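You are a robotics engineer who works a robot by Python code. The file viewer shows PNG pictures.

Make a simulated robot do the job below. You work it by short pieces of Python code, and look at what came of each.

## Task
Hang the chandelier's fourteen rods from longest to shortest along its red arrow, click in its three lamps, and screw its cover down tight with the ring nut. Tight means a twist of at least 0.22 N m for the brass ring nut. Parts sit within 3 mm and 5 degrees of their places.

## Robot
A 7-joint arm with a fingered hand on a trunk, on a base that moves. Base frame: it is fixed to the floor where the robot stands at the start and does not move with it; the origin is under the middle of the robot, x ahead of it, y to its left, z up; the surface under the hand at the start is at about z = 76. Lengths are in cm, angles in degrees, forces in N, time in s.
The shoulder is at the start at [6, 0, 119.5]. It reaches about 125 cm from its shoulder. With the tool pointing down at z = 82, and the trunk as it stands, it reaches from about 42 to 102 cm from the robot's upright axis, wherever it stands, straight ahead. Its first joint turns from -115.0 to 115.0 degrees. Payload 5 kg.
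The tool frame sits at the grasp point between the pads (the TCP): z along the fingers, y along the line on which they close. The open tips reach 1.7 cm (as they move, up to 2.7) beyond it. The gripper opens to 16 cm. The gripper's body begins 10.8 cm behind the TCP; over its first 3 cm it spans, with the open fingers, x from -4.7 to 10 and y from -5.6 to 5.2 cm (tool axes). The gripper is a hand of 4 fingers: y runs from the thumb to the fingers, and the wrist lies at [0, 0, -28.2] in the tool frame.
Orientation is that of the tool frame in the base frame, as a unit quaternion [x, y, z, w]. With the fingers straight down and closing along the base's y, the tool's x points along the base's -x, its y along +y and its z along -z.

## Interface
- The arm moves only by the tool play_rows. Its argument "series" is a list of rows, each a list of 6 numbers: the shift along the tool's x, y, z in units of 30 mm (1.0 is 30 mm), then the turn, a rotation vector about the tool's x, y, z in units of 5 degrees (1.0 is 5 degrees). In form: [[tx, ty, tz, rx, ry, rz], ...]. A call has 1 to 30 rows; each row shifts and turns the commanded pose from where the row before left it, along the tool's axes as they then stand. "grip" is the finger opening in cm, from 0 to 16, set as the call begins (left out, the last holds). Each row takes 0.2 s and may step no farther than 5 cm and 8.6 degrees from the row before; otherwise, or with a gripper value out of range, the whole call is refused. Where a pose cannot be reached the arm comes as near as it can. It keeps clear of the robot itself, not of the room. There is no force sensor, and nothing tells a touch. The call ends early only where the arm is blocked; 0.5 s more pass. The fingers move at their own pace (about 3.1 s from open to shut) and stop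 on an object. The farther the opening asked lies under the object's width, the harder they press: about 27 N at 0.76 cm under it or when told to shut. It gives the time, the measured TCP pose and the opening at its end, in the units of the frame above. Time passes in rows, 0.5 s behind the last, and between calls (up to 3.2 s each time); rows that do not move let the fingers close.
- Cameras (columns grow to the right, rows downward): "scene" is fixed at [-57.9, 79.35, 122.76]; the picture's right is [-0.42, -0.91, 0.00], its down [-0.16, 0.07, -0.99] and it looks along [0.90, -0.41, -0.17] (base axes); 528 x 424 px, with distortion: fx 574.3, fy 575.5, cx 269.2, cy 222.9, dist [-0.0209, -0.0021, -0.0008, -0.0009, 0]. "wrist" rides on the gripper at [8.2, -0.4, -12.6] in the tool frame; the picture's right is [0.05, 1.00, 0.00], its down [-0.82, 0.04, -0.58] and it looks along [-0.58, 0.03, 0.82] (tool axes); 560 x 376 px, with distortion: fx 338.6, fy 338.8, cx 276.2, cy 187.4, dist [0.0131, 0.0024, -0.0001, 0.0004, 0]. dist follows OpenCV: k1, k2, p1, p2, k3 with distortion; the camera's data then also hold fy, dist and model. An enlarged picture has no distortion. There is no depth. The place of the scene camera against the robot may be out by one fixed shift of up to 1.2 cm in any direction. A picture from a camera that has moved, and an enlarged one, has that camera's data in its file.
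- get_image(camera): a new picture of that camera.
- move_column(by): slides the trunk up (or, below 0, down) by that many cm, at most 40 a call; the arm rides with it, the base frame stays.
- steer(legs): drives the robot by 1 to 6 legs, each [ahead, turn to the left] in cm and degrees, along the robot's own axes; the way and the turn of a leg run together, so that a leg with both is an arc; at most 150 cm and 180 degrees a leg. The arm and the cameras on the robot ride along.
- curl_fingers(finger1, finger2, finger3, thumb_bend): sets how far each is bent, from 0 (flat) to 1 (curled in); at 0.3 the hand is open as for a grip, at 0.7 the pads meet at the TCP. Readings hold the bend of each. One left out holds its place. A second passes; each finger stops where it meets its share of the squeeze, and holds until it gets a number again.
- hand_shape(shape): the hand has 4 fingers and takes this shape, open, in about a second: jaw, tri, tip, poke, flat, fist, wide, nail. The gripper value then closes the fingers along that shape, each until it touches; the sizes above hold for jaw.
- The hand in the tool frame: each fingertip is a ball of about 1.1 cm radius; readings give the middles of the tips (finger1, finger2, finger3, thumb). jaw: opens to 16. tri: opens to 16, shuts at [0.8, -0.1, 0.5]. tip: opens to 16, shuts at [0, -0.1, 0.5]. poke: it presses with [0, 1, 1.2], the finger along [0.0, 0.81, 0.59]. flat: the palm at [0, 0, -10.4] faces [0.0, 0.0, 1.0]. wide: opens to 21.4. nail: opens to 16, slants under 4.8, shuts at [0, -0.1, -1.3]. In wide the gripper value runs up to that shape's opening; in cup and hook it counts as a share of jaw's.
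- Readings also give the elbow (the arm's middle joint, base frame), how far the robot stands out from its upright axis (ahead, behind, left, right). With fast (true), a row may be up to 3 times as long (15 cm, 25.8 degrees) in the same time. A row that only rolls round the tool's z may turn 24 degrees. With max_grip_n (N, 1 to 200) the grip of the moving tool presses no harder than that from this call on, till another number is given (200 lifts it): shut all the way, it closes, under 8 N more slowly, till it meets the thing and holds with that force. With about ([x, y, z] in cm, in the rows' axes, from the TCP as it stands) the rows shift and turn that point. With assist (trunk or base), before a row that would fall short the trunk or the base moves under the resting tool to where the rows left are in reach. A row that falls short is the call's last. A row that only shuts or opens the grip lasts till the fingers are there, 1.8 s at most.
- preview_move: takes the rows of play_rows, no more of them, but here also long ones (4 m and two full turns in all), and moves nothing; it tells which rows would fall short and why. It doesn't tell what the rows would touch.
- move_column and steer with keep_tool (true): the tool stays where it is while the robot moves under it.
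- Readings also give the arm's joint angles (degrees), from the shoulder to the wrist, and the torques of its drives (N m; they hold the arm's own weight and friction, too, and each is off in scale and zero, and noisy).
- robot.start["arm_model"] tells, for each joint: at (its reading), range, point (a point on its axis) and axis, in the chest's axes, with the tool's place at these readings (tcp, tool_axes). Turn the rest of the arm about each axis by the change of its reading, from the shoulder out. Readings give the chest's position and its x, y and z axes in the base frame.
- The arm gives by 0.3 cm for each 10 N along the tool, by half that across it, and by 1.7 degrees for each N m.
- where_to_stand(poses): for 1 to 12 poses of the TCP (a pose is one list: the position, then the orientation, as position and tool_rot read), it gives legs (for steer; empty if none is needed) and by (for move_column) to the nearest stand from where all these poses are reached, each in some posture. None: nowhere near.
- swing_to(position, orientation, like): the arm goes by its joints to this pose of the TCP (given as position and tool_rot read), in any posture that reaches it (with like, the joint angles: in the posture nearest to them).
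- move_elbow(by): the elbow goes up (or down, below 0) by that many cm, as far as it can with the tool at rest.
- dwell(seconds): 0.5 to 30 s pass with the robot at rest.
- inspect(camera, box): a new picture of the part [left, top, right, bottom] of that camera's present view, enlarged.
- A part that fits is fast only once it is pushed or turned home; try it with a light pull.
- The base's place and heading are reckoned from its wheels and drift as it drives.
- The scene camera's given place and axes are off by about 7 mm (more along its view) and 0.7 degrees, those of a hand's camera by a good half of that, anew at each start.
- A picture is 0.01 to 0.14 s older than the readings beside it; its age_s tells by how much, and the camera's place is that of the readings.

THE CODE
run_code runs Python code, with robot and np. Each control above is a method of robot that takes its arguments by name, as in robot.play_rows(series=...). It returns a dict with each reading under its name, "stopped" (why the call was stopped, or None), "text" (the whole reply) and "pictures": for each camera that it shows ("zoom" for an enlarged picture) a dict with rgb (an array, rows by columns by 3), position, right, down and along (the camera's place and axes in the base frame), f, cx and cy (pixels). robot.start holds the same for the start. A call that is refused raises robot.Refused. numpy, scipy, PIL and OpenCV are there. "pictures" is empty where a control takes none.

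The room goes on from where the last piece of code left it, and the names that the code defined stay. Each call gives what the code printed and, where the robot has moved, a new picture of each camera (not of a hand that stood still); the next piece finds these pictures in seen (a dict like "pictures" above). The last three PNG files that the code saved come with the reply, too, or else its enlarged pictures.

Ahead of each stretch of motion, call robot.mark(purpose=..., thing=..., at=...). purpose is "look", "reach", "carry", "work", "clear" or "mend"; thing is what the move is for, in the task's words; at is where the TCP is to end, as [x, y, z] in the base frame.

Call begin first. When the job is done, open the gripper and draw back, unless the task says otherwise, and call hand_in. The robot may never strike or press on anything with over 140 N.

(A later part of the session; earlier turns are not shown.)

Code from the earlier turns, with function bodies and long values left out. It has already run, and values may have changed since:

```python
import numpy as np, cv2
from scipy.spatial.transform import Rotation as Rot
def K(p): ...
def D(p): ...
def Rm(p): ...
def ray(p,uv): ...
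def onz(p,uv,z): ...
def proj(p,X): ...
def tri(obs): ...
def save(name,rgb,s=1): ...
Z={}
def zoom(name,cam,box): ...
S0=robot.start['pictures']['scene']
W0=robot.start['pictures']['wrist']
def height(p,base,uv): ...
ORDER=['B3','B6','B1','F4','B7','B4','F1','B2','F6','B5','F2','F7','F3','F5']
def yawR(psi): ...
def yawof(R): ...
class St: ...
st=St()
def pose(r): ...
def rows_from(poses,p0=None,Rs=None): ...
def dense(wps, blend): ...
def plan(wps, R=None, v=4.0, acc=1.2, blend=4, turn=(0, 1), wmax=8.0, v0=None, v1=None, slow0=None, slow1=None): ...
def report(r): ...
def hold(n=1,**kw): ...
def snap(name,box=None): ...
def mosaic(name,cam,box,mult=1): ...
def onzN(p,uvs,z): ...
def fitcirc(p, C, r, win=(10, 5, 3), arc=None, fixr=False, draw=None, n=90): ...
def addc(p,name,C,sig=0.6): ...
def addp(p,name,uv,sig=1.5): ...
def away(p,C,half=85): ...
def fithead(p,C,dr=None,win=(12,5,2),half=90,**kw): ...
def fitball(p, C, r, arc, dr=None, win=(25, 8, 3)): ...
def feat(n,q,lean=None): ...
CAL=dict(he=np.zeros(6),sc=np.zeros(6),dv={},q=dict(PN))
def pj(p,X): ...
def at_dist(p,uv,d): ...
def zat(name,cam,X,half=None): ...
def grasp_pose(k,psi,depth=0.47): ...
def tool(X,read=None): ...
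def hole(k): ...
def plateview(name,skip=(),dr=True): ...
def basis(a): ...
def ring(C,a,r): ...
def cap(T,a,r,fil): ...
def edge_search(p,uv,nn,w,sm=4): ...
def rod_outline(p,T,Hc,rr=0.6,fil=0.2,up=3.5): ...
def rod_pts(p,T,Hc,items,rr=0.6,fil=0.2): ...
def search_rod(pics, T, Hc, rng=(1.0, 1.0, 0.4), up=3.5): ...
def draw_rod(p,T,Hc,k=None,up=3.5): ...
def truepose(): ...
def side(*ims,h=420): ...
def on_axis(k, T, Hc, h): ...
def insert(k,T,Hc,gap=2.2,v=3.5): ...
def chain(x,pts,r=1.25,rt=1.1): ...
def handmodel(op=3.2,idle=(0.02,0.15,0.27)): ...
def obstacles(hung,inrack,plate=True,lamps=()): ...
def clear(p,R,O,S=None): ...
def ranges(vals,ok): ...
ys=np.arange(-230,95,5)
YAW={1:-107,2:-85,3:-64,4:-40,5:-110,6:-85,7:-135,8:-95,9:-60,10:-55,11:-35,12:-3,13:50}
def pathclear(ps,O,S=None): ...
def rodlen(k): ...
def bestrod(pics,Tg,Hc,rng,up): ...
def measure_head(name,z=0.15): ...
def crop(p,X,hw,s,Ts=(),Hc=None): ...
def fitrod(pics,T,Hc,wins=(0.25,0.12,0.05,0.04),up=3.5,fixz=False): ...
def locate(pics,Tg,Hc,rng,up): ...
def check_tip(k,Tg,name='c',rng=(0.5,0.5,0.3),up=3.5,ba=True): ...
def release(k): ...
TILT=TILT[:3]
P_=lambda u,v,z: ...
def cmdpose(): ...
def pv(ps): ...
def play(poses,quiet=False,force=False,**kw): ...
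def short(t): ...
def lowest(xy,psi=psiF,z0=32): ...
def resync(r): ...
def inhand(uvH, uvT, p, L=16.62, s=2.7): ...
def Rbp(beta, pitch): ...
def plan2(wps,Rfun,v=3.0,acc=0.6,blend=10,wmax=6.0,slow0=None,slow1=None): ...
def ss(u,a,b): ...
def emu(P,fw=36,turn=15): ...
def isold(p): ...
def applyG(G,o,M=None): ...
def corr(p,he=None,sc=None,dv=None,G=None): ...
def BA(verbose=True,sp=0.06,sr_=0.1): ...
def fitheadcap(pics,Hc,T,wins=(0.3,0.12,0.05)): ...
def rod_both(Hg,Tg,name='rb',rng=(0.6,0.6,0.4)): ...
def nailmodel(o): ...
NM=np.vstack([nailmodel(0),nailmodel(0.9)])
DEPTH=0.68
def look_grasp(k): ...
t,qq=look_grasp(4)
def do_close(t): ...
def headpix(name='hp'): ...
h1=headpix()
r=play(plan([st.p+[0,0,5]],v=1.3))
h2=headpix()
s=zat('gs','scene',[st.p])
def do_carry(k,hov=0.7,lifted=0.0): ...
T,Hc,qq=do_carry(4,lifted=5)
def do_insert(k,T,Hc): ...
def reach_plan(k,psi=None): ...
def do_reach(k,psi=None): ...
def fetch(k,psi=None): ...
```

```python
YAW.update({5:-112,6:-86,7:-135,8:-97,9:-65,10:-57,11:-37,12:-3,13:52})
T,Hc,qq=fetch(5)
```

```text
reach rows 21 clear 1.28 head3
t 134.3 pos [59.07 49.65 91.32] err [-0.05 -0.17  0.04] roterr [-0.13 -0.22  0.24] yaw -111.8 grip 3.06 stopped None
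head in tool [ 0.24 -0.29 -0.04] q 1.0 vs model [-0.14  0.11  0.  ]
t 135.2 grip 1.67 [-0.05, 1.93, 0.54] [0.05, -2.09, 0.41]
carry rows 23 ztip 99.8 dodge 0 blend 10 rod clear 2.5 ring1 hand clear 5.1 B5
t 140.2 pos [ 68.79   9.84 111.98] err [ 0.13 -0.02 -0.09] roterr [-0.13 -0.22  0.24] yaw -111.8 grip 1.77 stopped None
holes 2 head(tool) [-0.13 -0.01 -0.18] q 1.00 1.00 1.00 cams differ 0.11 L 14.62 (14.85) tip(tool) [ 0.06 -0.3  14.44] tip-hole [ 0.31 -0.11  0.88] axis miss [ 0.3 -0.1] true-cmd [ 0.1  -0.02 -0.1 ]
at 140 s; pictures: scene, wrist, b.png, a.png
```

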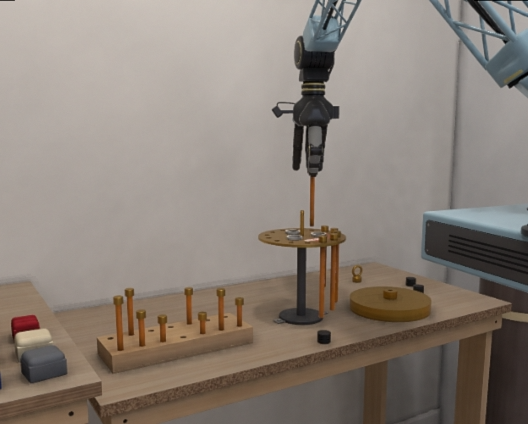

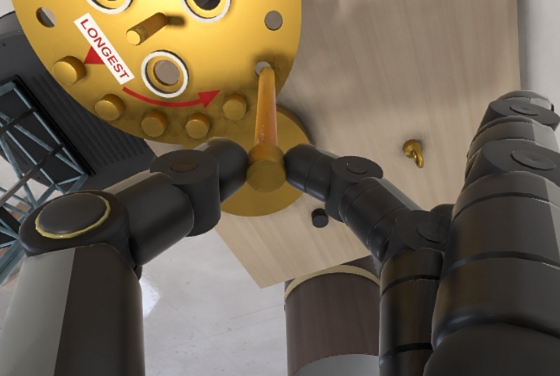

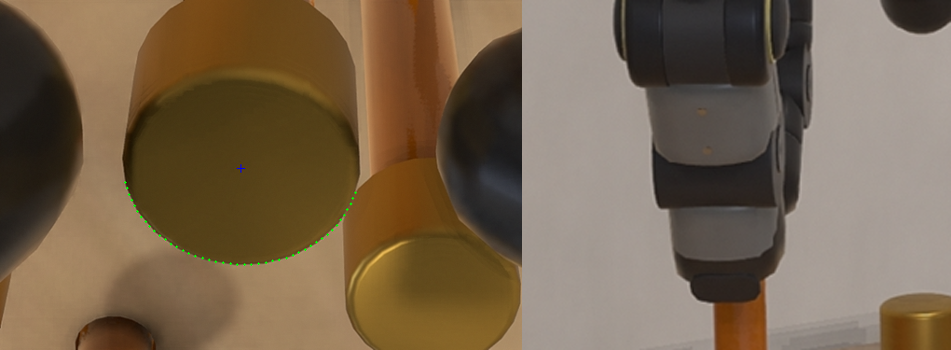

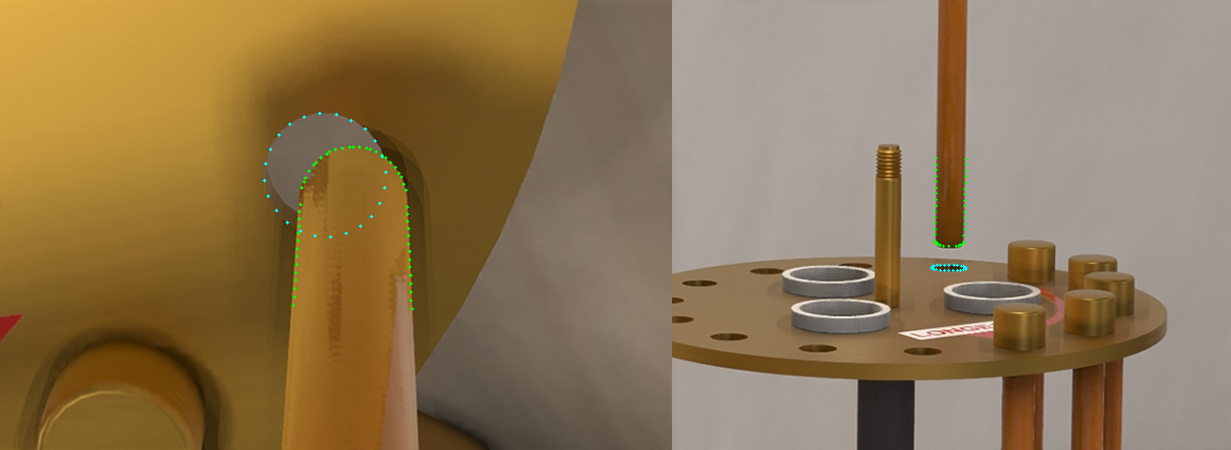

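```python
assert do_insert(5,T,Hc)
release(5)
T,Hc,qq=fetch(6,psi=-72)
```

```text
insert rows 10 trim 0 clear 0.99 head4
t 142.7 pos [68.36 10.17 98.94] err [ 0.13 -0.01 -0.01] roterr [-0.06 -0.32  0.24] yaw -111.8 grip 1.77 stopped None
head in tool [-0.25 -0.1  -0.18] 1.0 head-hole [-0.08 -0.11  2.47] grip 1.77
reach rows 23 clear 1.42 stud
t 149.4 pos [50.59 62.3  90.5 ] err [-0.1   0.05  0.13] roterr [-0.41  0.02  0.23] yaw -71.8 grip 3.02 stopped None
head in tool [-0.11  0.02  0.05] q 1.0 vs model [ 0.06 -0.03  0.  ]
t 151.0 grip 1.34 [0.0, 1.62, 0.6] [0.01, -2.08, 0.44]
carry rows 26 ztip 99.8 dodge 0 blend 10 rod clear 2.6 ring1 hand clear 3.7 B2
t 156.6 pos [ 70.83  13.13 111.12] err [ 0.18 -0.09 -0.04] roterr [-0.16 -0.17 -0.11] yaw -86.1 grip 1.44 stopped None
holes 1 head(tool) [ 0.16 -0.14 -0.18] q 1.00 1.00 1.00 cams differ 0.02 L 13.85 (13.95) tip(tool) [ 0.27 -0.37 13.67] tip-hole [ 0.22 -0.04  0.82] axis miss [ 0.21 -0.04] true-cmd [ 0.19 -0.16 -0.03]
at 157 s; pictures: scene, wrist, c.png, b.png, a.png
```

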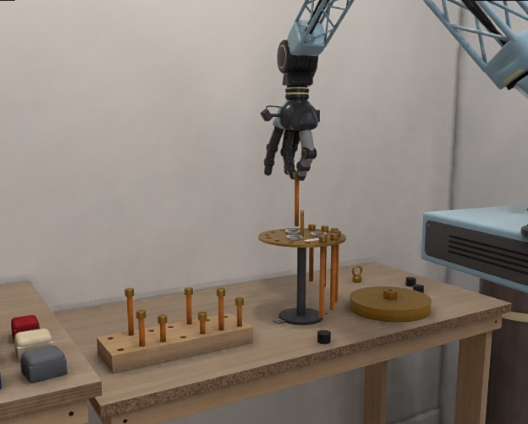

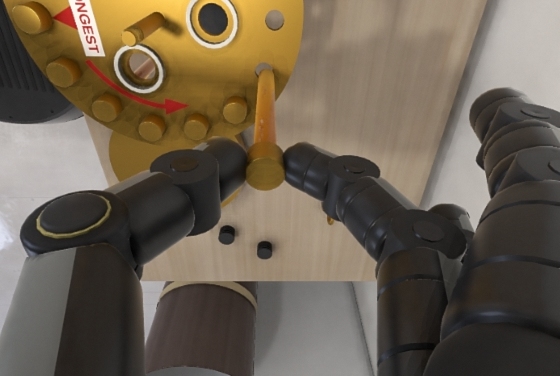

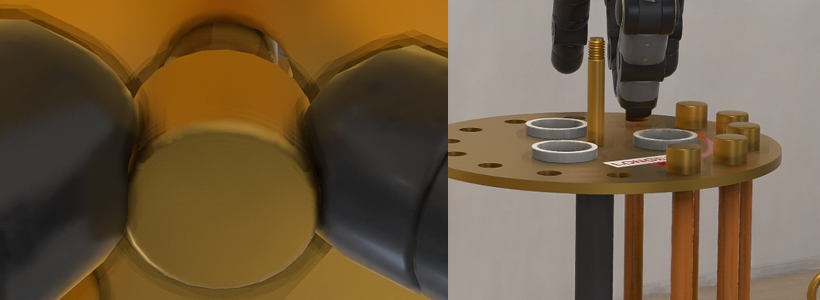

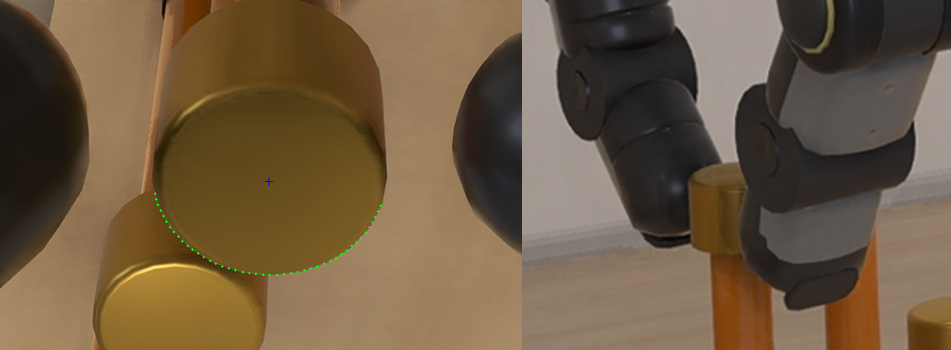

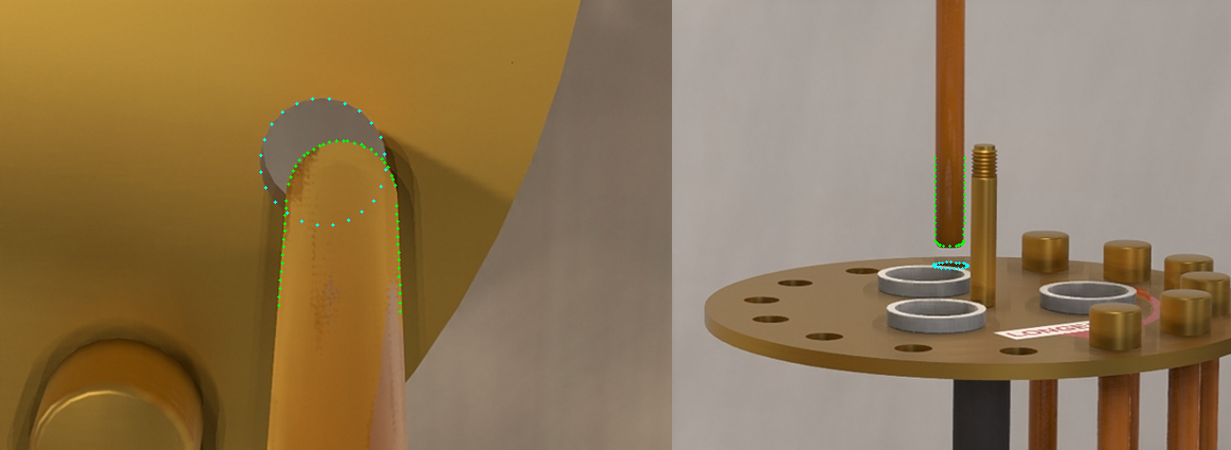

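```python
assert do_insert(6,T,Hc)
release(6)
T,Hc,qq=fetch(7,psi=-120)
```

```text
insert rows 10 trim 0 clear 0.70 head5
t 159.0 pos [70.34 13.34 98.84] err [ 0.08  0.04 -0.03] roterr [-0.32 -0.17 -0.11] yaw -86.1 grip 1.44 stopped None
head in tool [-0.18 -0.05 -0.18] 1.0 head-hole [ 0.03 -0.14  2.38] grip 1.44
reach rows 20 clear 1.47 head6
t 165.3 pos [58.05 58.42 89.56] err [-0.07 -0.16  0.08] roterr [ 0.06 -0.1   0.1 ] yaw -119.9 grip 2.96 stopped None
head in tool [ 0.12 -0.21  0.  ] q 1.0 vs model [-0.12 -0.02  0.  ]
t 166.9 grip 1.46 [0.07, 1.57, 0.61] [-0.02, -2.04, 0.42]
carry rows 24 ztip 99.8 dodge 0 blend 10 rod clear 3.0 plate hand clear 4.8 F2
t 172.0 pos [ 70.92  16.64 110.42] err [ 0.09 -0.11  0.17] roterr [-0.21 -0.09  0.18] yaw -134.8 grip 1.3 stopped None
holes 4 head(tool) [-0.08 -0.13 -0.18] q 0.40 0.81 0.60 cams differ -0.01 L 13.06 (13.05) tip(tool) [-0.03 -0.69 12.87] tip-hole [-0.3   0.08  0.84] axis miss [-0.32  0.1 ] true-cmd [ 0.05 -0.05  0.11]
at 172 s; pictures: scene, wrist, c.png, b.png, a.png
```

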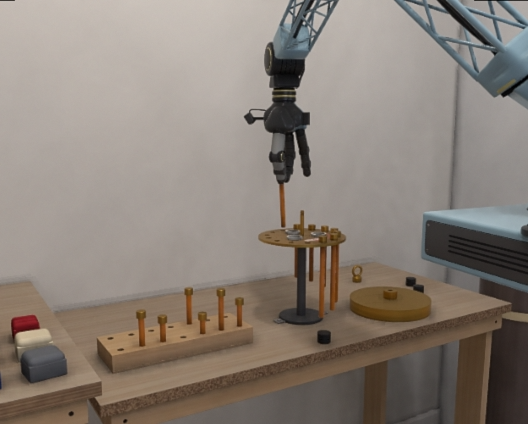

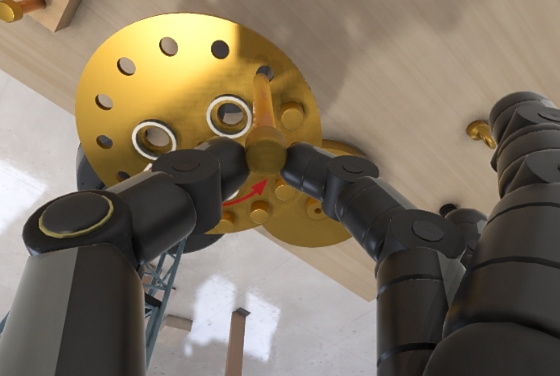

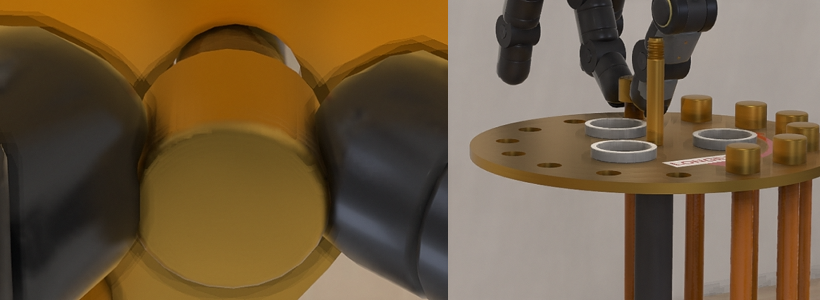

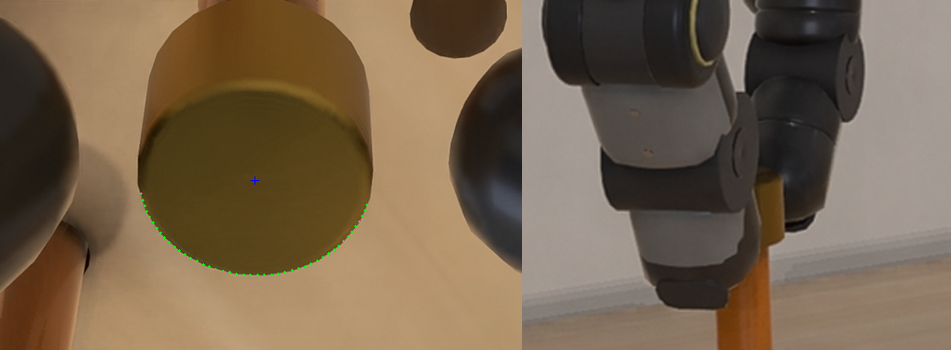

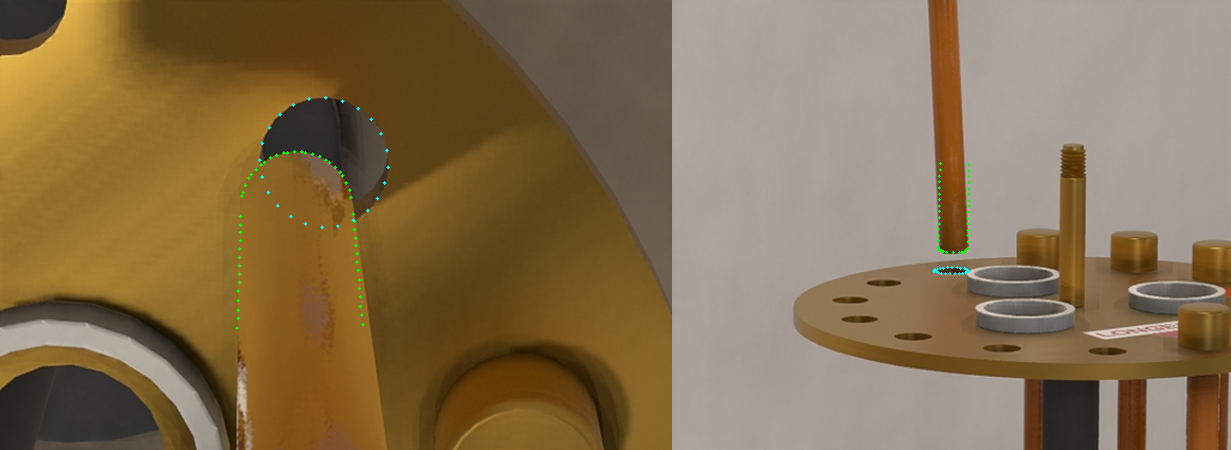

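```python
print(st.last['fingertips'],st.last['bend'],st.last['grip_width'])
tp,tR=truepose();w=mosaic('hp','wrist',[220,120,313,182]);s=zat('hs','scene',[tp,tp-[0,0,13]],half=(30,10));cw,cs=corr(w),corr(s)
dr=w['rgb'].copy();d2=s['rgb'].copy()
c=fitcirc(cw,tp+tR.apply([0.6,-0.1,-0.08]),0.94,win=(25,8,2),arc=away(cw,tp,50),fixr=True,draw=dr);print(tR.inv().apply(c[0]-tp),c[2:])
H2=c[0]+[0,0,0.1]
for q in rod_pts(cs,T,H2,rod_outline(cs,T,H2,up=11)): cv2.circle(d2,(int(q[0]),int(q[1])),1,(0,255,0),-1)
for q in pj(cw,tp+tR.apply(np.array(st.last['fingertips'])[[1,3]])): cv2.drawMarker(dr,(int(q[0]),int(q[1])),(255,0,0))
save('a.png',side(dr,d2,h=700))
```

```text
[[2.99, 10.17, 0.06], [0.07, 1.57, 0.61], [-3.03, 10.29, 0.13], [-0.02, -2.04, 0.42]] [0.21, 0.67, 0.2, 0.66] 1.3
[ 0.7   0.16 -0.08] (0.6159003824881853, 0.5777777777777777)
at 172 s; pictures: a.png
```

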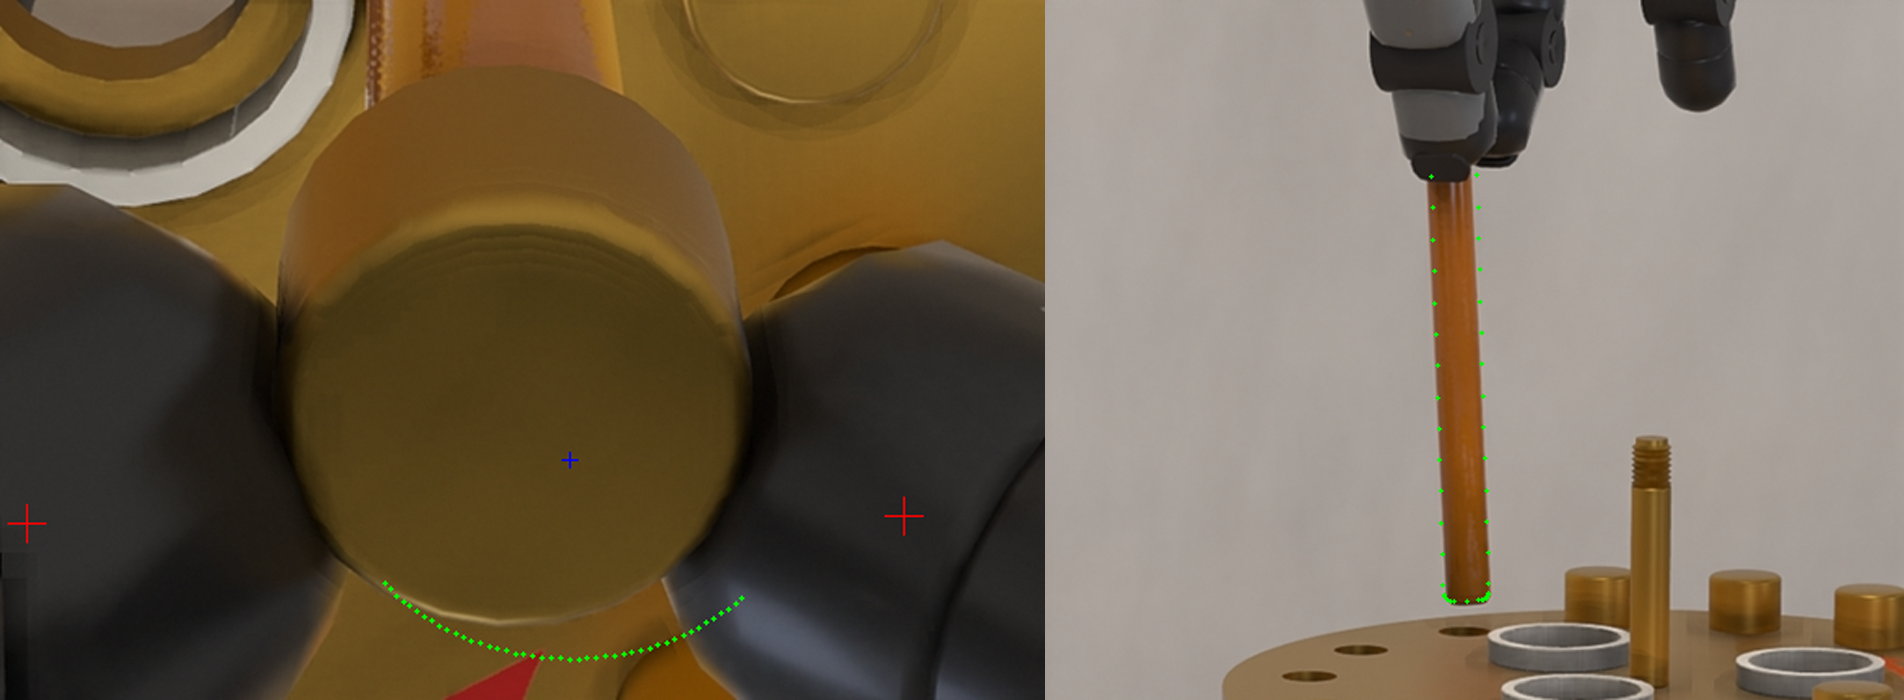

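```python
sc_=700/w['rgb'].shape[0]
c=fitcirc(cw,onz(cw,(515/sc_,415/sc_),tp[2]+0.08),0.94,win=(6,3,2),arc=away(cw,tp,35),fixr=True);print(tR.inv().apply(c[0]-tp),c[2:])
Hc=c[0]+[0,0,0.1]
pics=[corr(Z['cw']),corr(Z['cs'])];Tw,Ts,T,e,q1,q2=locate(pics,T,Hc,(0.3,0.3,0.2),3.5);print(T-hole(7),e,q1,q2)
TILT=TILT[:-1] if abs(TILT[-1][1]+0.043)<0.004 else TILT
ps=insert(7,T,Hc,gap=2.25);O=obstacles(range(7),[],plate=False);print(len(ps),pathclear(ps,O),[np.round(p-st.p,2).tolist() for p,_ in ps])
```

```text
[ 0.88 -0.05 -0.08] (0.3744624347938855, 0.8888888888888888)
[-0.32  0.05  0.85] 0.02961704664233398 0.9811320754716981 1.0
10 (np.float64(0.1620303128545224), 'head6') [[0.3, -0.04, -0.33], [0.33, -0.05, -0.82], [0.29, -0.06, -1.32], [0.22, -0.08, -2.07], [0.08, -0.11, -3.77], [-0.15, -0.16, -6.45], [-0.35, -0.21, -8.89], [-0.48, -0.24, -10.35], [-0.53, -0.26, -10.98], [-0.57, -0.27, -11.46]]
at 172 s; pictures: none, as the robot has not moved
```

```python
def measure_head(name,z=-0.08):
    tp,tR=truepose();w=mosaic(name,'wrist',[220,132,313,194]);cw=corr(w);best=None
    for x in (0.0,0.3,-0.3,0.6,-0.6,0.9):
        C=tp+tR.apply([x,-0.02,z]);c=fitcirc(cw,C,0.94,win=(18,6,2),arc=away(cw,C,42),fixr=True,n=50)
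        uv=pj(cw,c[0]+0.94*np.array([[np.cos(a),np.sin(a),0] for a in np.radians(np.linspace(*away(cw,C,42),30))]));nn=uv-pj(cw,c[0]);nn/=np.linalg.norm(nn,axis=1)[:,None]
        sc=np.minimum(edge_search(cw,uv,nn,1.5)[2],6).mean()*c[3]
        if best is None or sc>best[0]*1.05: best=(sc,c)
    c=best[1];return c[0]+[0,0,0.1],c[3]
def do_insert(k,T,Hc,gap=2.2,**kw):
    ps=insert(k,T,Hc,gap=gap);O=obstacles(range(k),[],plate=False);pe,Re=ps[-1];tp,tR=truepose();Ht_=tR.inv().apply(Hc-tp);err=tp-st.p
    ax=np.array([0,0,1.]);cands=[]
    for dy in (0,2,-2,4,-4,6,-6):
        Rn=Rot.from_rotvec(ax*dy,degrees=True)*Re;pn=pe+Re.apply(Ht_)-Rn.apply(Ht_)
        c=min(clear(pn+err+[0,0,dz],Rn,O) for dz in (0,0.5,1,2,4));cands.append((min(c[0],0.4)-0.002*abs(dy),dy,c))
    _,dy,c=max(cands);z0=ps[0][0][2]-2.0;out=[]
    for p,R in ps:
        u=np.clip((z0-p[2])/max(z0-pe[2]-1,0.1),0,1);Rn=Rot.from_rotvec(ax*dy*u,degrees=True)*R;out.append((p+R.apply(Ht_)-Rn.apply(Ht_),Rn))
    print('insert rows',len(out),'trim',dy,'clear %.2f %s'%c);assert c[0]>0.05
    r=play(out,**kw)
    s=zat('s','scene',[hole(k)+[0,0,-2]],half=(44,35));w=zat('w','wrist',[hole(k)+[0,0,1.5]],half=(46,30))
    Hc2,qh=measure_head('hd2');tp,tR=truepose();print('head in tool',tR.inv().apply(Hc2-tp),qh,'head-hole',Hc2-hole(k),'grip',r['grip_width'],r['bend'])
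    save('c.png',side(w['rgb'],s['rgb'],h=300))
    return qh>0.5 and np.linalg.norm((Hc2-hole(k))[:2])<0.5 and r['grip_width']>1.15
print(do_insert(7,T,Hc,gap=2.25,max_grip_n=5))
```

```text
insert rows 10 trim 0 clear 0.16 ring1
t 174.5 pos [70.33 16.48 98.91] err [ 0.07 -0.01  0.11] roterr [-0.17 -0.19  0.18] yaw -134.8 grip 0.01 stopped None
Traceback (most recent call last):
  File "code68", line 22, in do_insert
    Hc2,qh=measure_head('hd2');tp,tR=truepose();print('head in tool',tR.inv().apply(Hc2-tp),qh,'head-hole',Hc2-hole(k),'grip',r['grip_width'],r['bend'])
           ~~~~~~~~~~~~^^^^^^^
  File "code68", line 5, in measure_head
    C=tp+tR.apply([x,-0.02,z]);c=fitcirc(cw,C,0.94,win=(18,6,2),arc=away(cw,C,42),fixr=True,n=50)
                                 ~~~~~~~^^^^^^^^^^^^^^^^^^^^^^^^^^^^^^^^^^^^^^^^^^^^^^^^^^^^^^^^^
  File "code8", line 46, in fitcirc
    X=onzN(p,E[ok],C[2]);sc=np.abs(((proj(p,C+(r+0.01)*U)-uv)*nn).sum(1))[ok]/0.01
  File "code8", line 32, in onzN
    n=cv2.undistortPoints(np.asarray(uvs,float).reshape(-1,1,2),K(p),D(p))[:,0];d=np.c_[n,np.ones(len(n))]@Rm(p);o=np.array(p['position'],float)
      ~~~~~~~~~~~~~~~~~~~^^^^^^^^^^^^^^^^^^^^^^^^^^^^^^^^^^^^^^^^^^^^^^^^^
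cv2.error: OpenCV(4.12.0) /io/opencv/modules/calib3d/src/undistort.dispatch.cpp:347: error: (-215:Assertion failed) CV_IS_MAT(_src) && CV_IS_MAT(_dst) && (_src->rows == 1 || _src->cols == 1) && (_dst->rows == 1 || _dst->cols == 1) && _src->cols + _src->rows - 1 == _dst->rows + _dst->cols - 1 && (CV_MAT_TYPE(_src->type) == CV_32FC2 || CV_MAT_TYPE(_src->type) == CV_64FC2) && (CV_MAT_TYPE(_dst->type) == CV_32FC2 || CV_MAT_TYPE(_dst->type) == CV_64FC2) in function 'cvUndistortPointsInternal'
at 175 s; pictures: scene, wrist, 673_zoom.png, 675_zoom.png, 676_zoom.png
```

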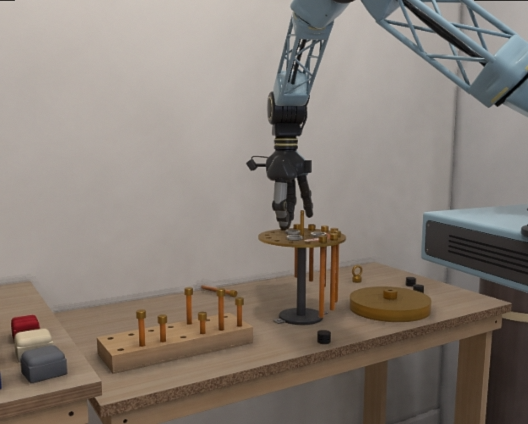

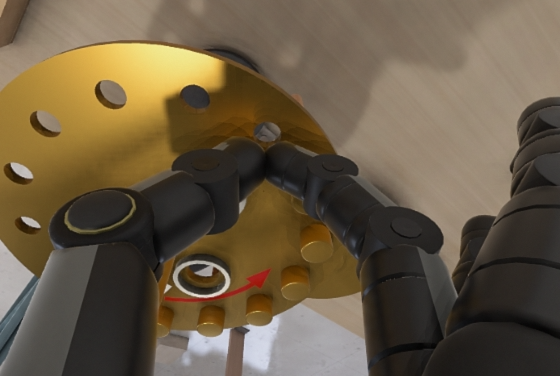

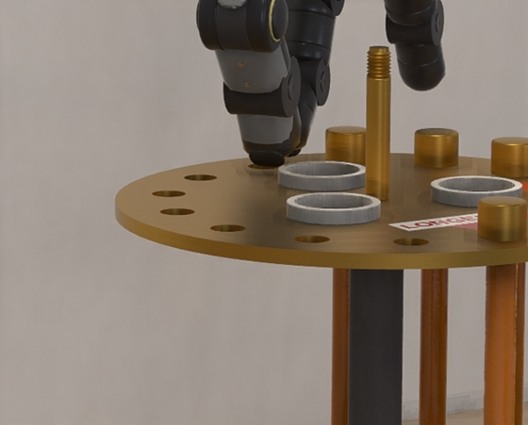

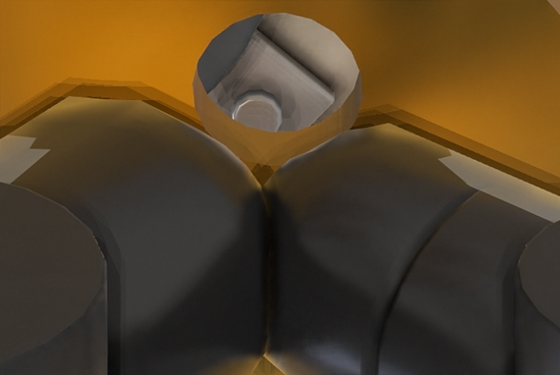

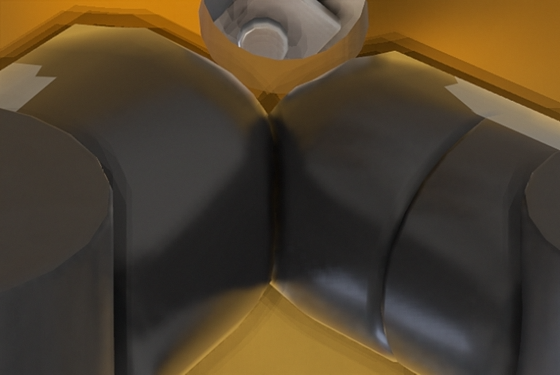

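```python
s=mosaic('r8','scene',[180,262,268,332]);cs=corr(s);save('a.png',s['rgb'],2)
c0=corr(dict(S0,cam='scene',view='s'))
print('table back edge',[onz(c0,uv,76.05)[:2] for uv in ((60,312),(150,298),(250,283),(374,263))])
m=mosaic('pl','scene',[255,205,440,350]);save('b.png',m['rgb'])
print(st.last['text'])
```

```text
table back edge [array([91.28, 70.05]), array([93.74, 46.34]), array([96.3 , 15.37]), array([101.74, -33.43])]
time_s: 174.5
position: [70.33, 16.48, 98.91]
tool_rot: [0.923, 0.384, 0.001, 0.002]
grip_width: 0.01
shape: tip
bend: [0.14, 0.71, 0.15, 0.7]
fingertips: [[2.97, 11.04, -0.29], [-0.03, 0.68, 0.58], [-3.0, 11.0, -0.31], [-0.03, -1.21, 0.48]]
joint angles: [-50.2, 47.3, -47.4, 97.8, 41.5, 54.0, 31.1]
joint torques: [-0.3, -39.92, -10.9, -14.93, 0.6, -0.21, 0.2]
elbow: [31.62, 23.33, 151.29]
joints allow a turn about the tool's z of: [160.0, -280.0]
trunk travel left (down, up): [-55.1, 43.9]
robot x, y, heading: [-1.82, -4.73, -0.1]
stands out: [83.7, 31.0, 36.3, 35.0]
chest position: [-1.75, -4.53, 119.67]
chest axes: [[1.0, 0.0004, 0.0], [-0.0004, 1.0, -0.0002], [0.0, 0.0002, 1.0]]
at 175 s; pictures: a.png, b.png
```

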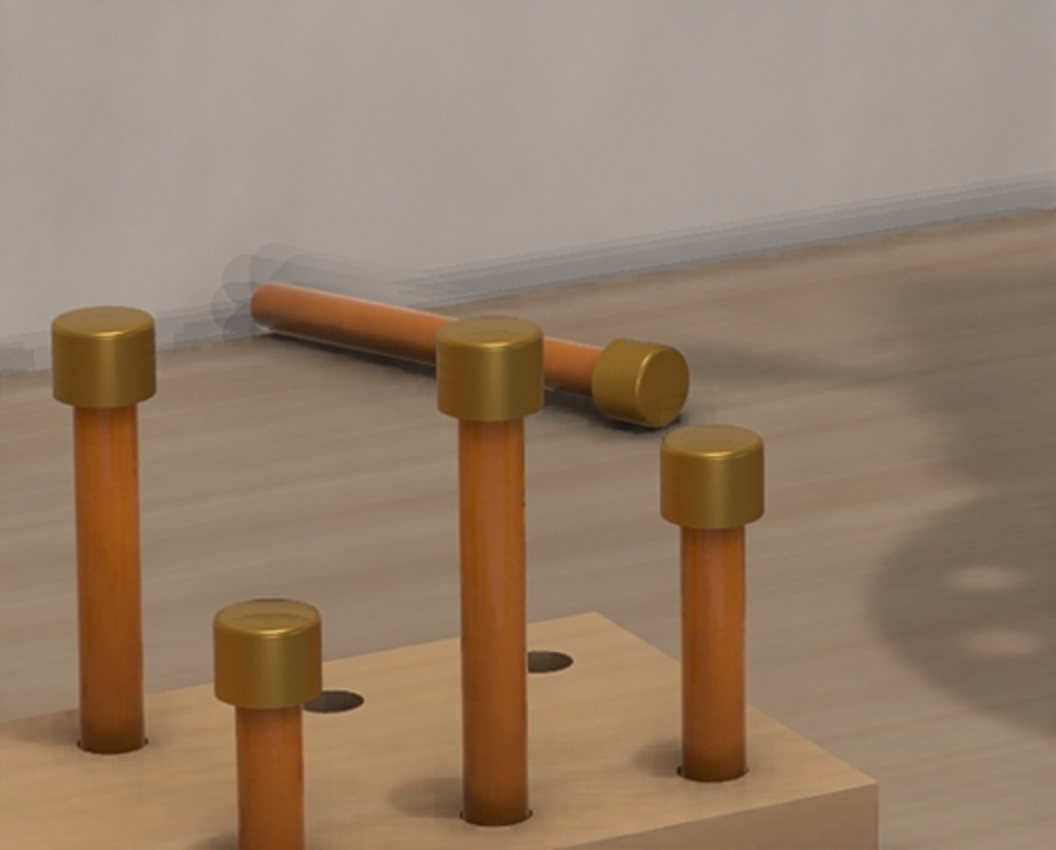

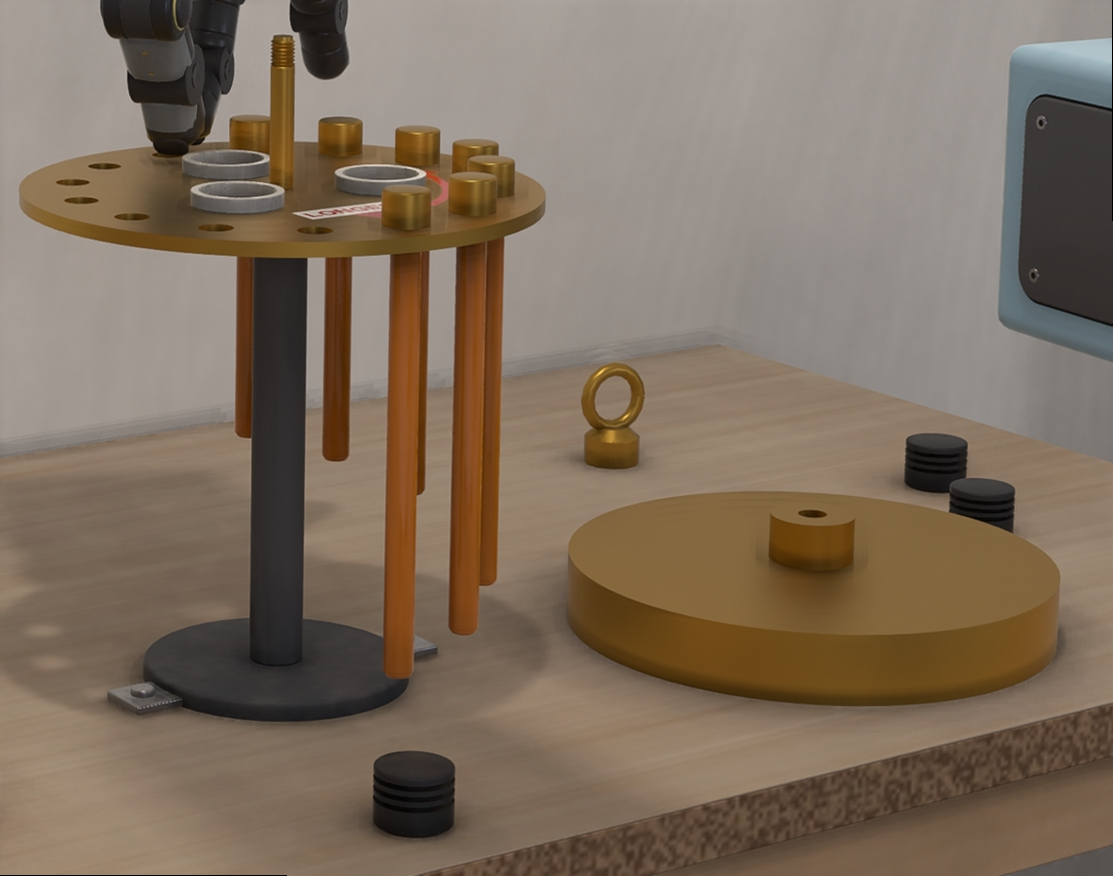

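```python
for zt in (76.0,76.1):
    Hf=onz(cs,(331,192),zt+0.95);Tf=onz(cs,(131,153.5),zt+0.6);print(zt,Hf,Tf,np.linalg.norm(Hf-Tf),np.degrees(np.arctan2(*(Hf-Tf)[[1,0]])))
# wall: its foot on the floor, from the picture taken with the level hand low down is gone; use the first wrist picture's table edge
cw0=corr(dict(W0,cam='wrist',view=0,read=robot.start));print([onz(cw0,uv,76.05)[:2] for uv in ((163,171),(300,166),(435,161))])
Ht=np.array([2.57,-0.33,-1.24]);Tt=Ht+np.array([-1,0,0.085])*13.0;pin=np.array([0,-0.33,-1.02])
O=obstacles(range(7),ORDER[8:])
for beta in list(range(60,200,10))+list(range(-160,-50,10)):
    R=Rbp(beta,85);out=[]
    for h in (1.8,2.2,2.6,3.0,3.4,4.4):
        c=min(clear(hole(7)+[0,0,h+dz]-R.apply(pin),R,O,NM) for dz in (0,0.5,1,1.5,2,3,4));out.append('%.1f:%.2f %s'%(h,c[0],c[1]))
    print(beta,(hole(7)-R.apply(pin)+R.apply([0,0,-28.2]))[:2],out)
```

```text
76.0 [85.1  24.58 76.95] [96.17 30.6  76.6 ] 12.60422362002982 -151.43537830943825
76.1 [84.79 24.7  77.05] [95.84 30.71 76.7 ] 12.578823665028805 -151.4440699945901
[array([103.17, -34.52]), array([100.83,  -5.86]), array([98.58, 21.89])]
60 [57.44 -6.57] ['1.8:-2.77 head3', '2.2:-2.77 head3', '2.6:-2.77 head3', '3.0:-2.74 head3', '3.4:-2.35 head3', '4.4:-1.35 head3']
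70 [61.74 -8.51] ['1.8:-2.45 plate', '2.2:-2.05 plate', '2.6:-1.94 head4', '3.0:-1.94 head4', '3.4:-1.83 head4', '4.4:-1.28 stud']
80 [66.32 -9.68] ['1.8:-2.11 plate', '2.2:-1.84 plate', '2.6:-1.50 plate', '3.0:-1.14 plate', '3.4:-1.04 head4', '4.4:-0.56 head4']
90 [ 71.02 -10.03] ['1.8:-0.76 plate', '2.2:-0.65 plate', '2.6:-0.48 plate', '3.0:-0.26 plate', '3.4:0.00 plate', '4.4:0.77 plate']
100 [75.72 -9.56] ['1.8:-0.65 head5', '2.2:-0.25 head5', '2.6:0.14 head5', '3.0:0.54 head5', '3.4:0.94 head5', '4.4:1.53 stud']
110 [80.26 -8.29] ['1.8:-0.75 head5', '2.2:-0.35 head5', '2.6:0.05 head5', '3.0:0.45 head5', '3.4:0.85 head5', '4.4:1.84 head5']
120 [84.52 -6.24] ['1.8:-0.82 head5', '2.2:-0.43 head5', '2.6:-0.04 head5', '3.0:0.36 head5', '3.4:0.76 head5', '4.4:1.74 head5']
130 [88.35 -3.49] ['1.8:-0.96 head5', '2.2:-0.56 head5', '2.6:-0.16 head5', '3.0:0.24 head5', '3.4:0.64 head5', '4.4:1.63 head6']
140 [91.65 -0.11] ['1.8:-1.00 head5', '2.2:-0.61 head6', '2.6:-0.26 head6', '3.0:0.12 head6', '3.4:0.51 head6', '4.4:1.49 head6']
150 [94.31  3.79] ['1.8:-1.15 head6', '2.2:-0.75 head6', '2.6:-0.35 head6', '3.0:0.05 head6', '3.4:0.45 head6', '4.4:1.45 head6']
160 [96.25  8.09] ['1.8:-1.15 head6', '2.2:-0.75 head6', '2.6:-0.35 head6', '3.0:0.05 head6', '3.4:0.45 head6', '4.4:1.45 head6']
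170 [97.41 12.67] ['1.8:-1.15 head6', '2.2:-0.75 head6', '2.6:-0.35 head6', '3.0:0.05 head6', '3.4:0.45 head6', '4.4:1.45 head6']
180 [97.77 17.37] ['1.8:-1.13 head6', '2.2:-0.74 head6', '2.6:-0.34 head6', '3.0:0.06 head6', '3.4:0.46 head6', '4.4:1.46 head6']
190 [97.3  22.07] ['1.8:-0.68 head6', '2.2:-0.44 head6', '2.6:-0.13 head6', '3.0:0.22 head6', '3.4:0.59 head6', '4.4:1.13 plate']
-160 [96.02 26.62] ['1.8:-0.56 plate', '2.2:-0.56 plate', '2.6:-0.56 plate', '3.0:-0.56 plate', '3.4:-0.48 plate', '4.4:0.32 plate']
-150 [93.98 30.87] ['1.8:-1.39 plate', '2.2:-1.36 plate', '2.6:-1.28 plate', '3.0:-1.19 plate', '3.4:-0.87 plate', '4.4:0.11 plate']
-140 [91.22 34.7 ] ['1.8:-1.50 plate', '2.2:-1.60 plate', '2.6:-1.65 plate', '3.0:-1.30 plate', '3.4:-0.90 plate', '4.4:0.10 plate']
-130 [87.84 38.  ] ['1.8:-1.58 plate', '2.2:-1.60 plate', '2.6:-1.65 plate', '3.0:-1.30 plate', '3.4:-0.90 plate', '4.4:0.10 plate']
-120 [83.94 40.66] ['1.8:-1.64 plate', '2.2:-1.60 plate', '2.6:-1.65 plate', '3.0:-1.30 plate', '3.4:-0.90 plate', '4.4:-0.08 ring2']
-110 [79.64 42.6 ] ['1.8:-1.64 plate', '2.2:-1.63 plate', '2.6:-1.65 plate', '3.0:-1.30 plate', '3.4:-1.39 ring2', '4.4:-0.39 ring2']
-100 [75.07 43.77] ['1.8:-1.64 plate', '2.2:-1.65 ring2', '2.6:-1.65 plate', '3.0:-1.51 ring2', '3.4:-1.50 ring2', '4.4:-0.50 ring2']
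-90 [70.36 44.12] ['1.8:-1.64 plate', '2.2:-1.65 ring2', '2.6:-1.65 plate', '3.0:-1.63 ring2', '3.4:-1.46 ring2', '4.4:-0.50 ring2']
-80 [65.67 43.65] ['1.8:-1.64 plate', '2.2:-1.63 plate', '2.6:-1.65 plate', '3.0:-1.63 ring2', '3.4:-1.34 ring2', '4.4:-0.38 ring0']
-70 [61.12 42.38] ['1.8:-2.04 plate', '2.2:-1.79 plate', '2.6:-1.65 plate', '3.0:-1.58 ring2', '3.4:-1.39 ring0', '4.4:-0.66 stud']
-60 [56.87 40.33] ['1.8:-2.45 plate', '2.2:-2.05 plate', '2.6:-1.65 plate', '3.0:-1.54 ring0', '3.4:-1.50 ring0', '4.4:-0.97 stud']
at 175 s; pictures: none, as the robot has not moved
```

```python
Hf=onz(cs,(331,192),77.0);u=np.array([np.cos(np.radians(28.6)),np.sin(np.radians(28.6)),0]);gp=Hf+u*2.6;psiF=28.6
robot.mark(purpose='mend',thing='fallen rod 8: pick it off the table',at=[gp[0],gp[1],76.2])
r=play(plan([st.p+[0,0,7.5]],v=3,slow0=(1,1)))
r=robot.hand_shape(shape='nail');st.last=r
y0=yawof(st.R)[0];hv=np.array([gp[0]-1.0,gp[1]-0.5,84.0])
ps=plan2([[83,24,106],hv],lambda u_:yawR(y0+(psiF-y0)*ss(u_,0,0.72)),v=4,acc=1.2,blend=9,wmax=8.3)
HO=np.vstack([handmodel(16,idle=(0.02,)),NM]);O=obstacles(range(7),ORDER[8:])
print(len(ps),pv(ps+[(np.r_[gp[:2],75.5],yawR(psiF))]),pathclear(ps,O,HO),max((p+R.apply(HO[:,:3]))[:,0].max() for p,R in ps))
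assert pathclear(ps,O,HO)[0]>0.8
r=play(ps,grip=2.9);print(r['joint angles'],r['fingertips'])
w=mosaic('fw','wrist',[150,0,400,376],mult=2);save('a.png',w['rgb'])
```

```text
t 176.2 pos [ 70.29  16.46 106.34] err [ 0.03 -0.03  0.04] roterr [-0.17 -0.19  0.18] yaw -134.8 grip 0.01 stopped None
25 every row is in reach (np.float64(4.58737577455641), 'plate') 93.11726910443474
t 182.7 pos [86.25 25.22 84.03] err [ 0.02 -0.16  0.03] roterr [-0.25  0.05  0.  ] yaw 28.6 grip 3.02 stopped None
[-25.1, 66.8, -10.7, 59.5, 11.8, 54.8, -104.7] [[3.02, 12.51, -1.49], [0.08, 2.5, -1.2], [-3.03, 12.5, -1.4], [0.08, -2.65, -1.4]]
at 183 s; pictures: scene, wrist, a.png
```

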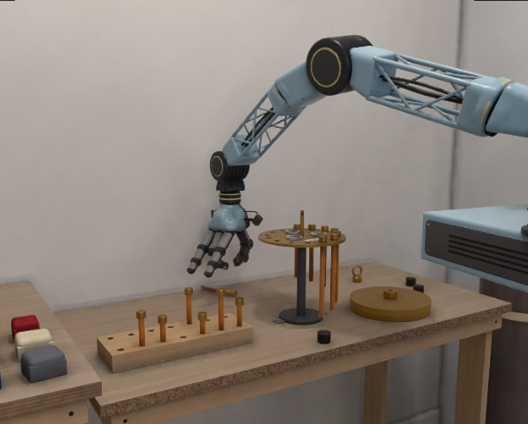

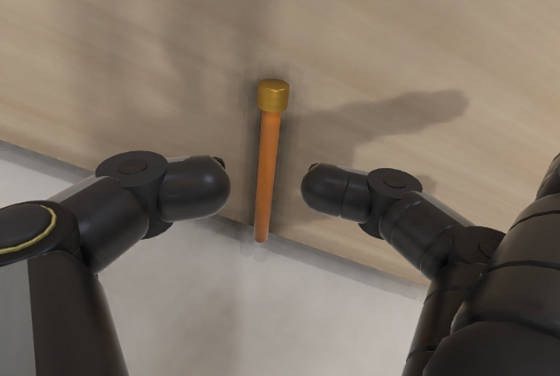

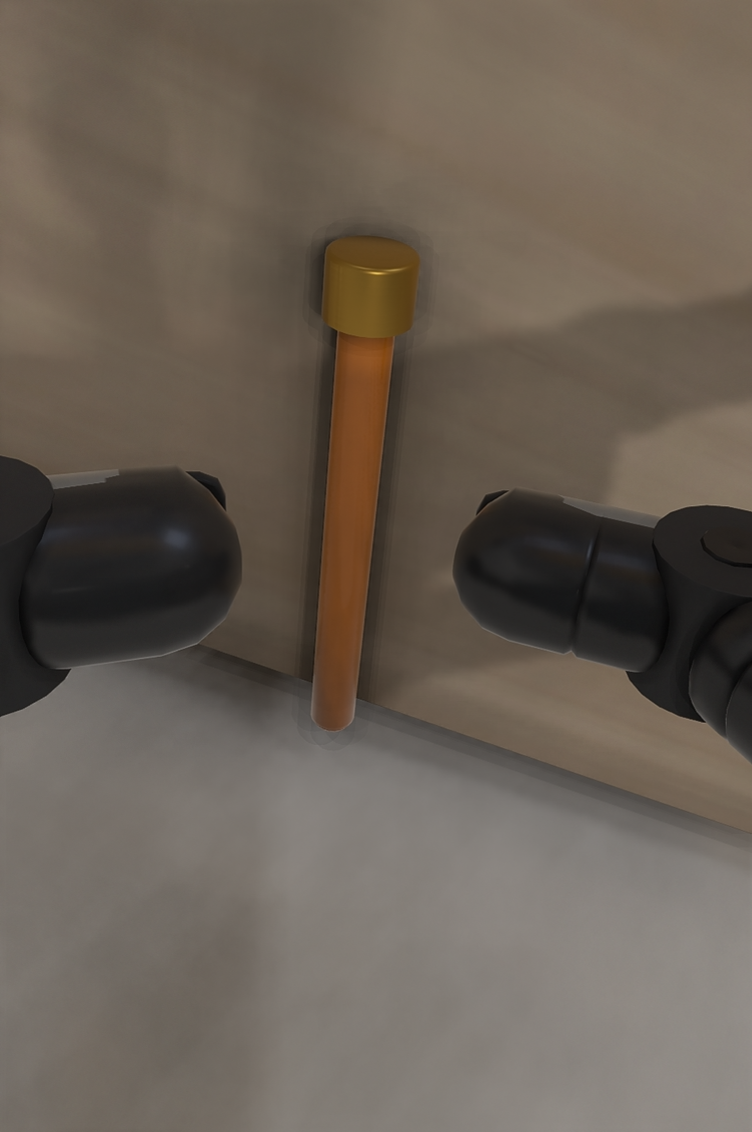

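```python
w3=corr(Z['fw']);s=mosaic('r8','scene',[180,262,268,332]);cs=corr(s)
Hg,e1=tri([(w3,(372,254)),(cs,(331,192))]);Tg,e2=tri([(w3,(333,717)),(cs,(131,153.5))]);print(Hg,e1,Tg,e2)
w=mosaic('fw2','wrist',[225,60,315,260]);cw=corr(w)
Hf,q1,d=fitheadcap([cw,cs],Hg,Tg,wins=(0.15,0.08,0.05));Tf,q2=fitrod([cw,cs],Tg,Hf,wins=(0.15,0.08,0.05),up=5)
print(Hf,q1,Tf,q2,np.linalg.norm(Hf-Tf),np.degrees(np.arctan2(*(Tf-Hf)[[1,0]])),'table z',Hf[2]-0.95-0.04,Tf[2]-0.585+0.0)
print('edge',[onz(w3,uv,76.05) for uv in ((200,648),(400,712),(740,830))])
save('a.png',side(d[0][:500],d[1],h=500))
```

```text
[84.61 24.79 77.12] [array([-0.51, -0.89]), array([-0.4 , -0.11])] [96.22 30.59 76.59] [array([-0.05, -0.13]), array([-0.06, -0.05])]
[84.58 24.8  77.06] 0.8962264150943396 [96.24 30.56 76.61] 0.8018867924528302 13.009527904789142 26.326674627264207 table z 76.06885749348096 76.02438292284798
edge [array([96.34, 26.56, 76.05]), array([95.55, 32.33, 76.05]), array([94.32, 43.9 , 76.05])]
at 183 s; pictures: a.png
```

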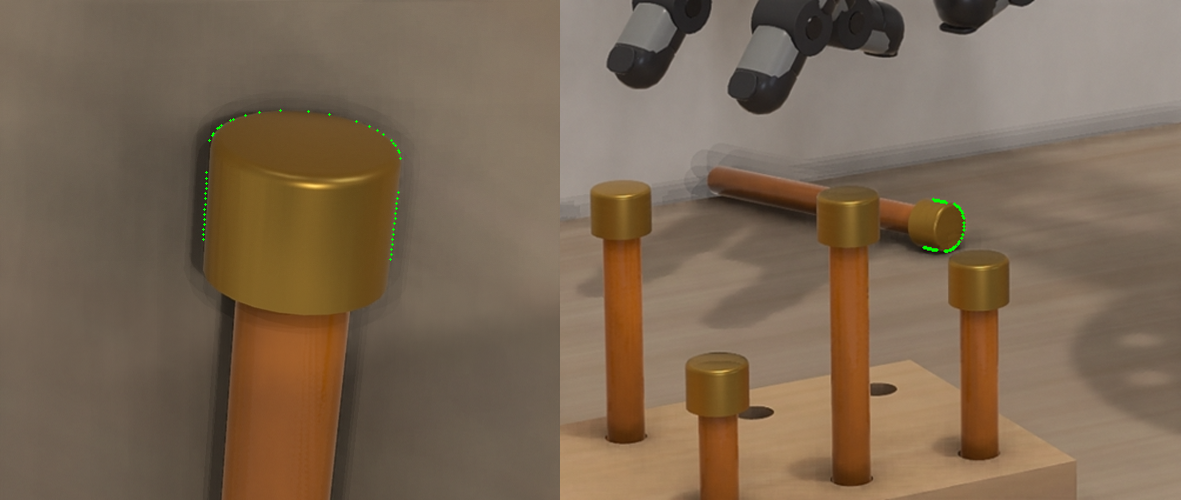

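```python
u=(Tf-Hf)/np.linalg.norm(Tf-Hf);gp=Hf+u*2.65;psiF=26.3;R=yawR(psiF)
g=np.array([gp[0],gp[1],76.02])-R.apply([0,-0.08,0])-0.5*(pose(st.last)[0]-st.p)*[1,1,0]
r=play(plan([g+[0,0,3],g],R,v=2.5,blend=2,slow1=(1.0,0.45)));print(r['fingertips'],r['bend'],r['joint torques'])
w=mosaic('fw3','wrist',[180,110,370,250]);s=zat('s','scene',[gp],half=(30,20));save('a.png',side(w['rgb'],s['rgb'],h=500))
```

```text
t 184.4 pos [86.9  26.08 76.08] err [-0.01 -0.04  0.06] roterr [0.17 0.28 0.19] yaw 26.5 grip 3.02 stopped None
[[3.02, 12.51, -1.49], [0.08, 2.5, -1.2], [-3.03, 12.5, -1.4], [0.08, -2.65, -1.4]] [0.01, 0.68, 0.01, 0.53] [-0.56, -55.88, -3.03, -18.01, 0.81, -0.08, 0.05]
at 184 s; pictures: scene, wrist, a.png
```

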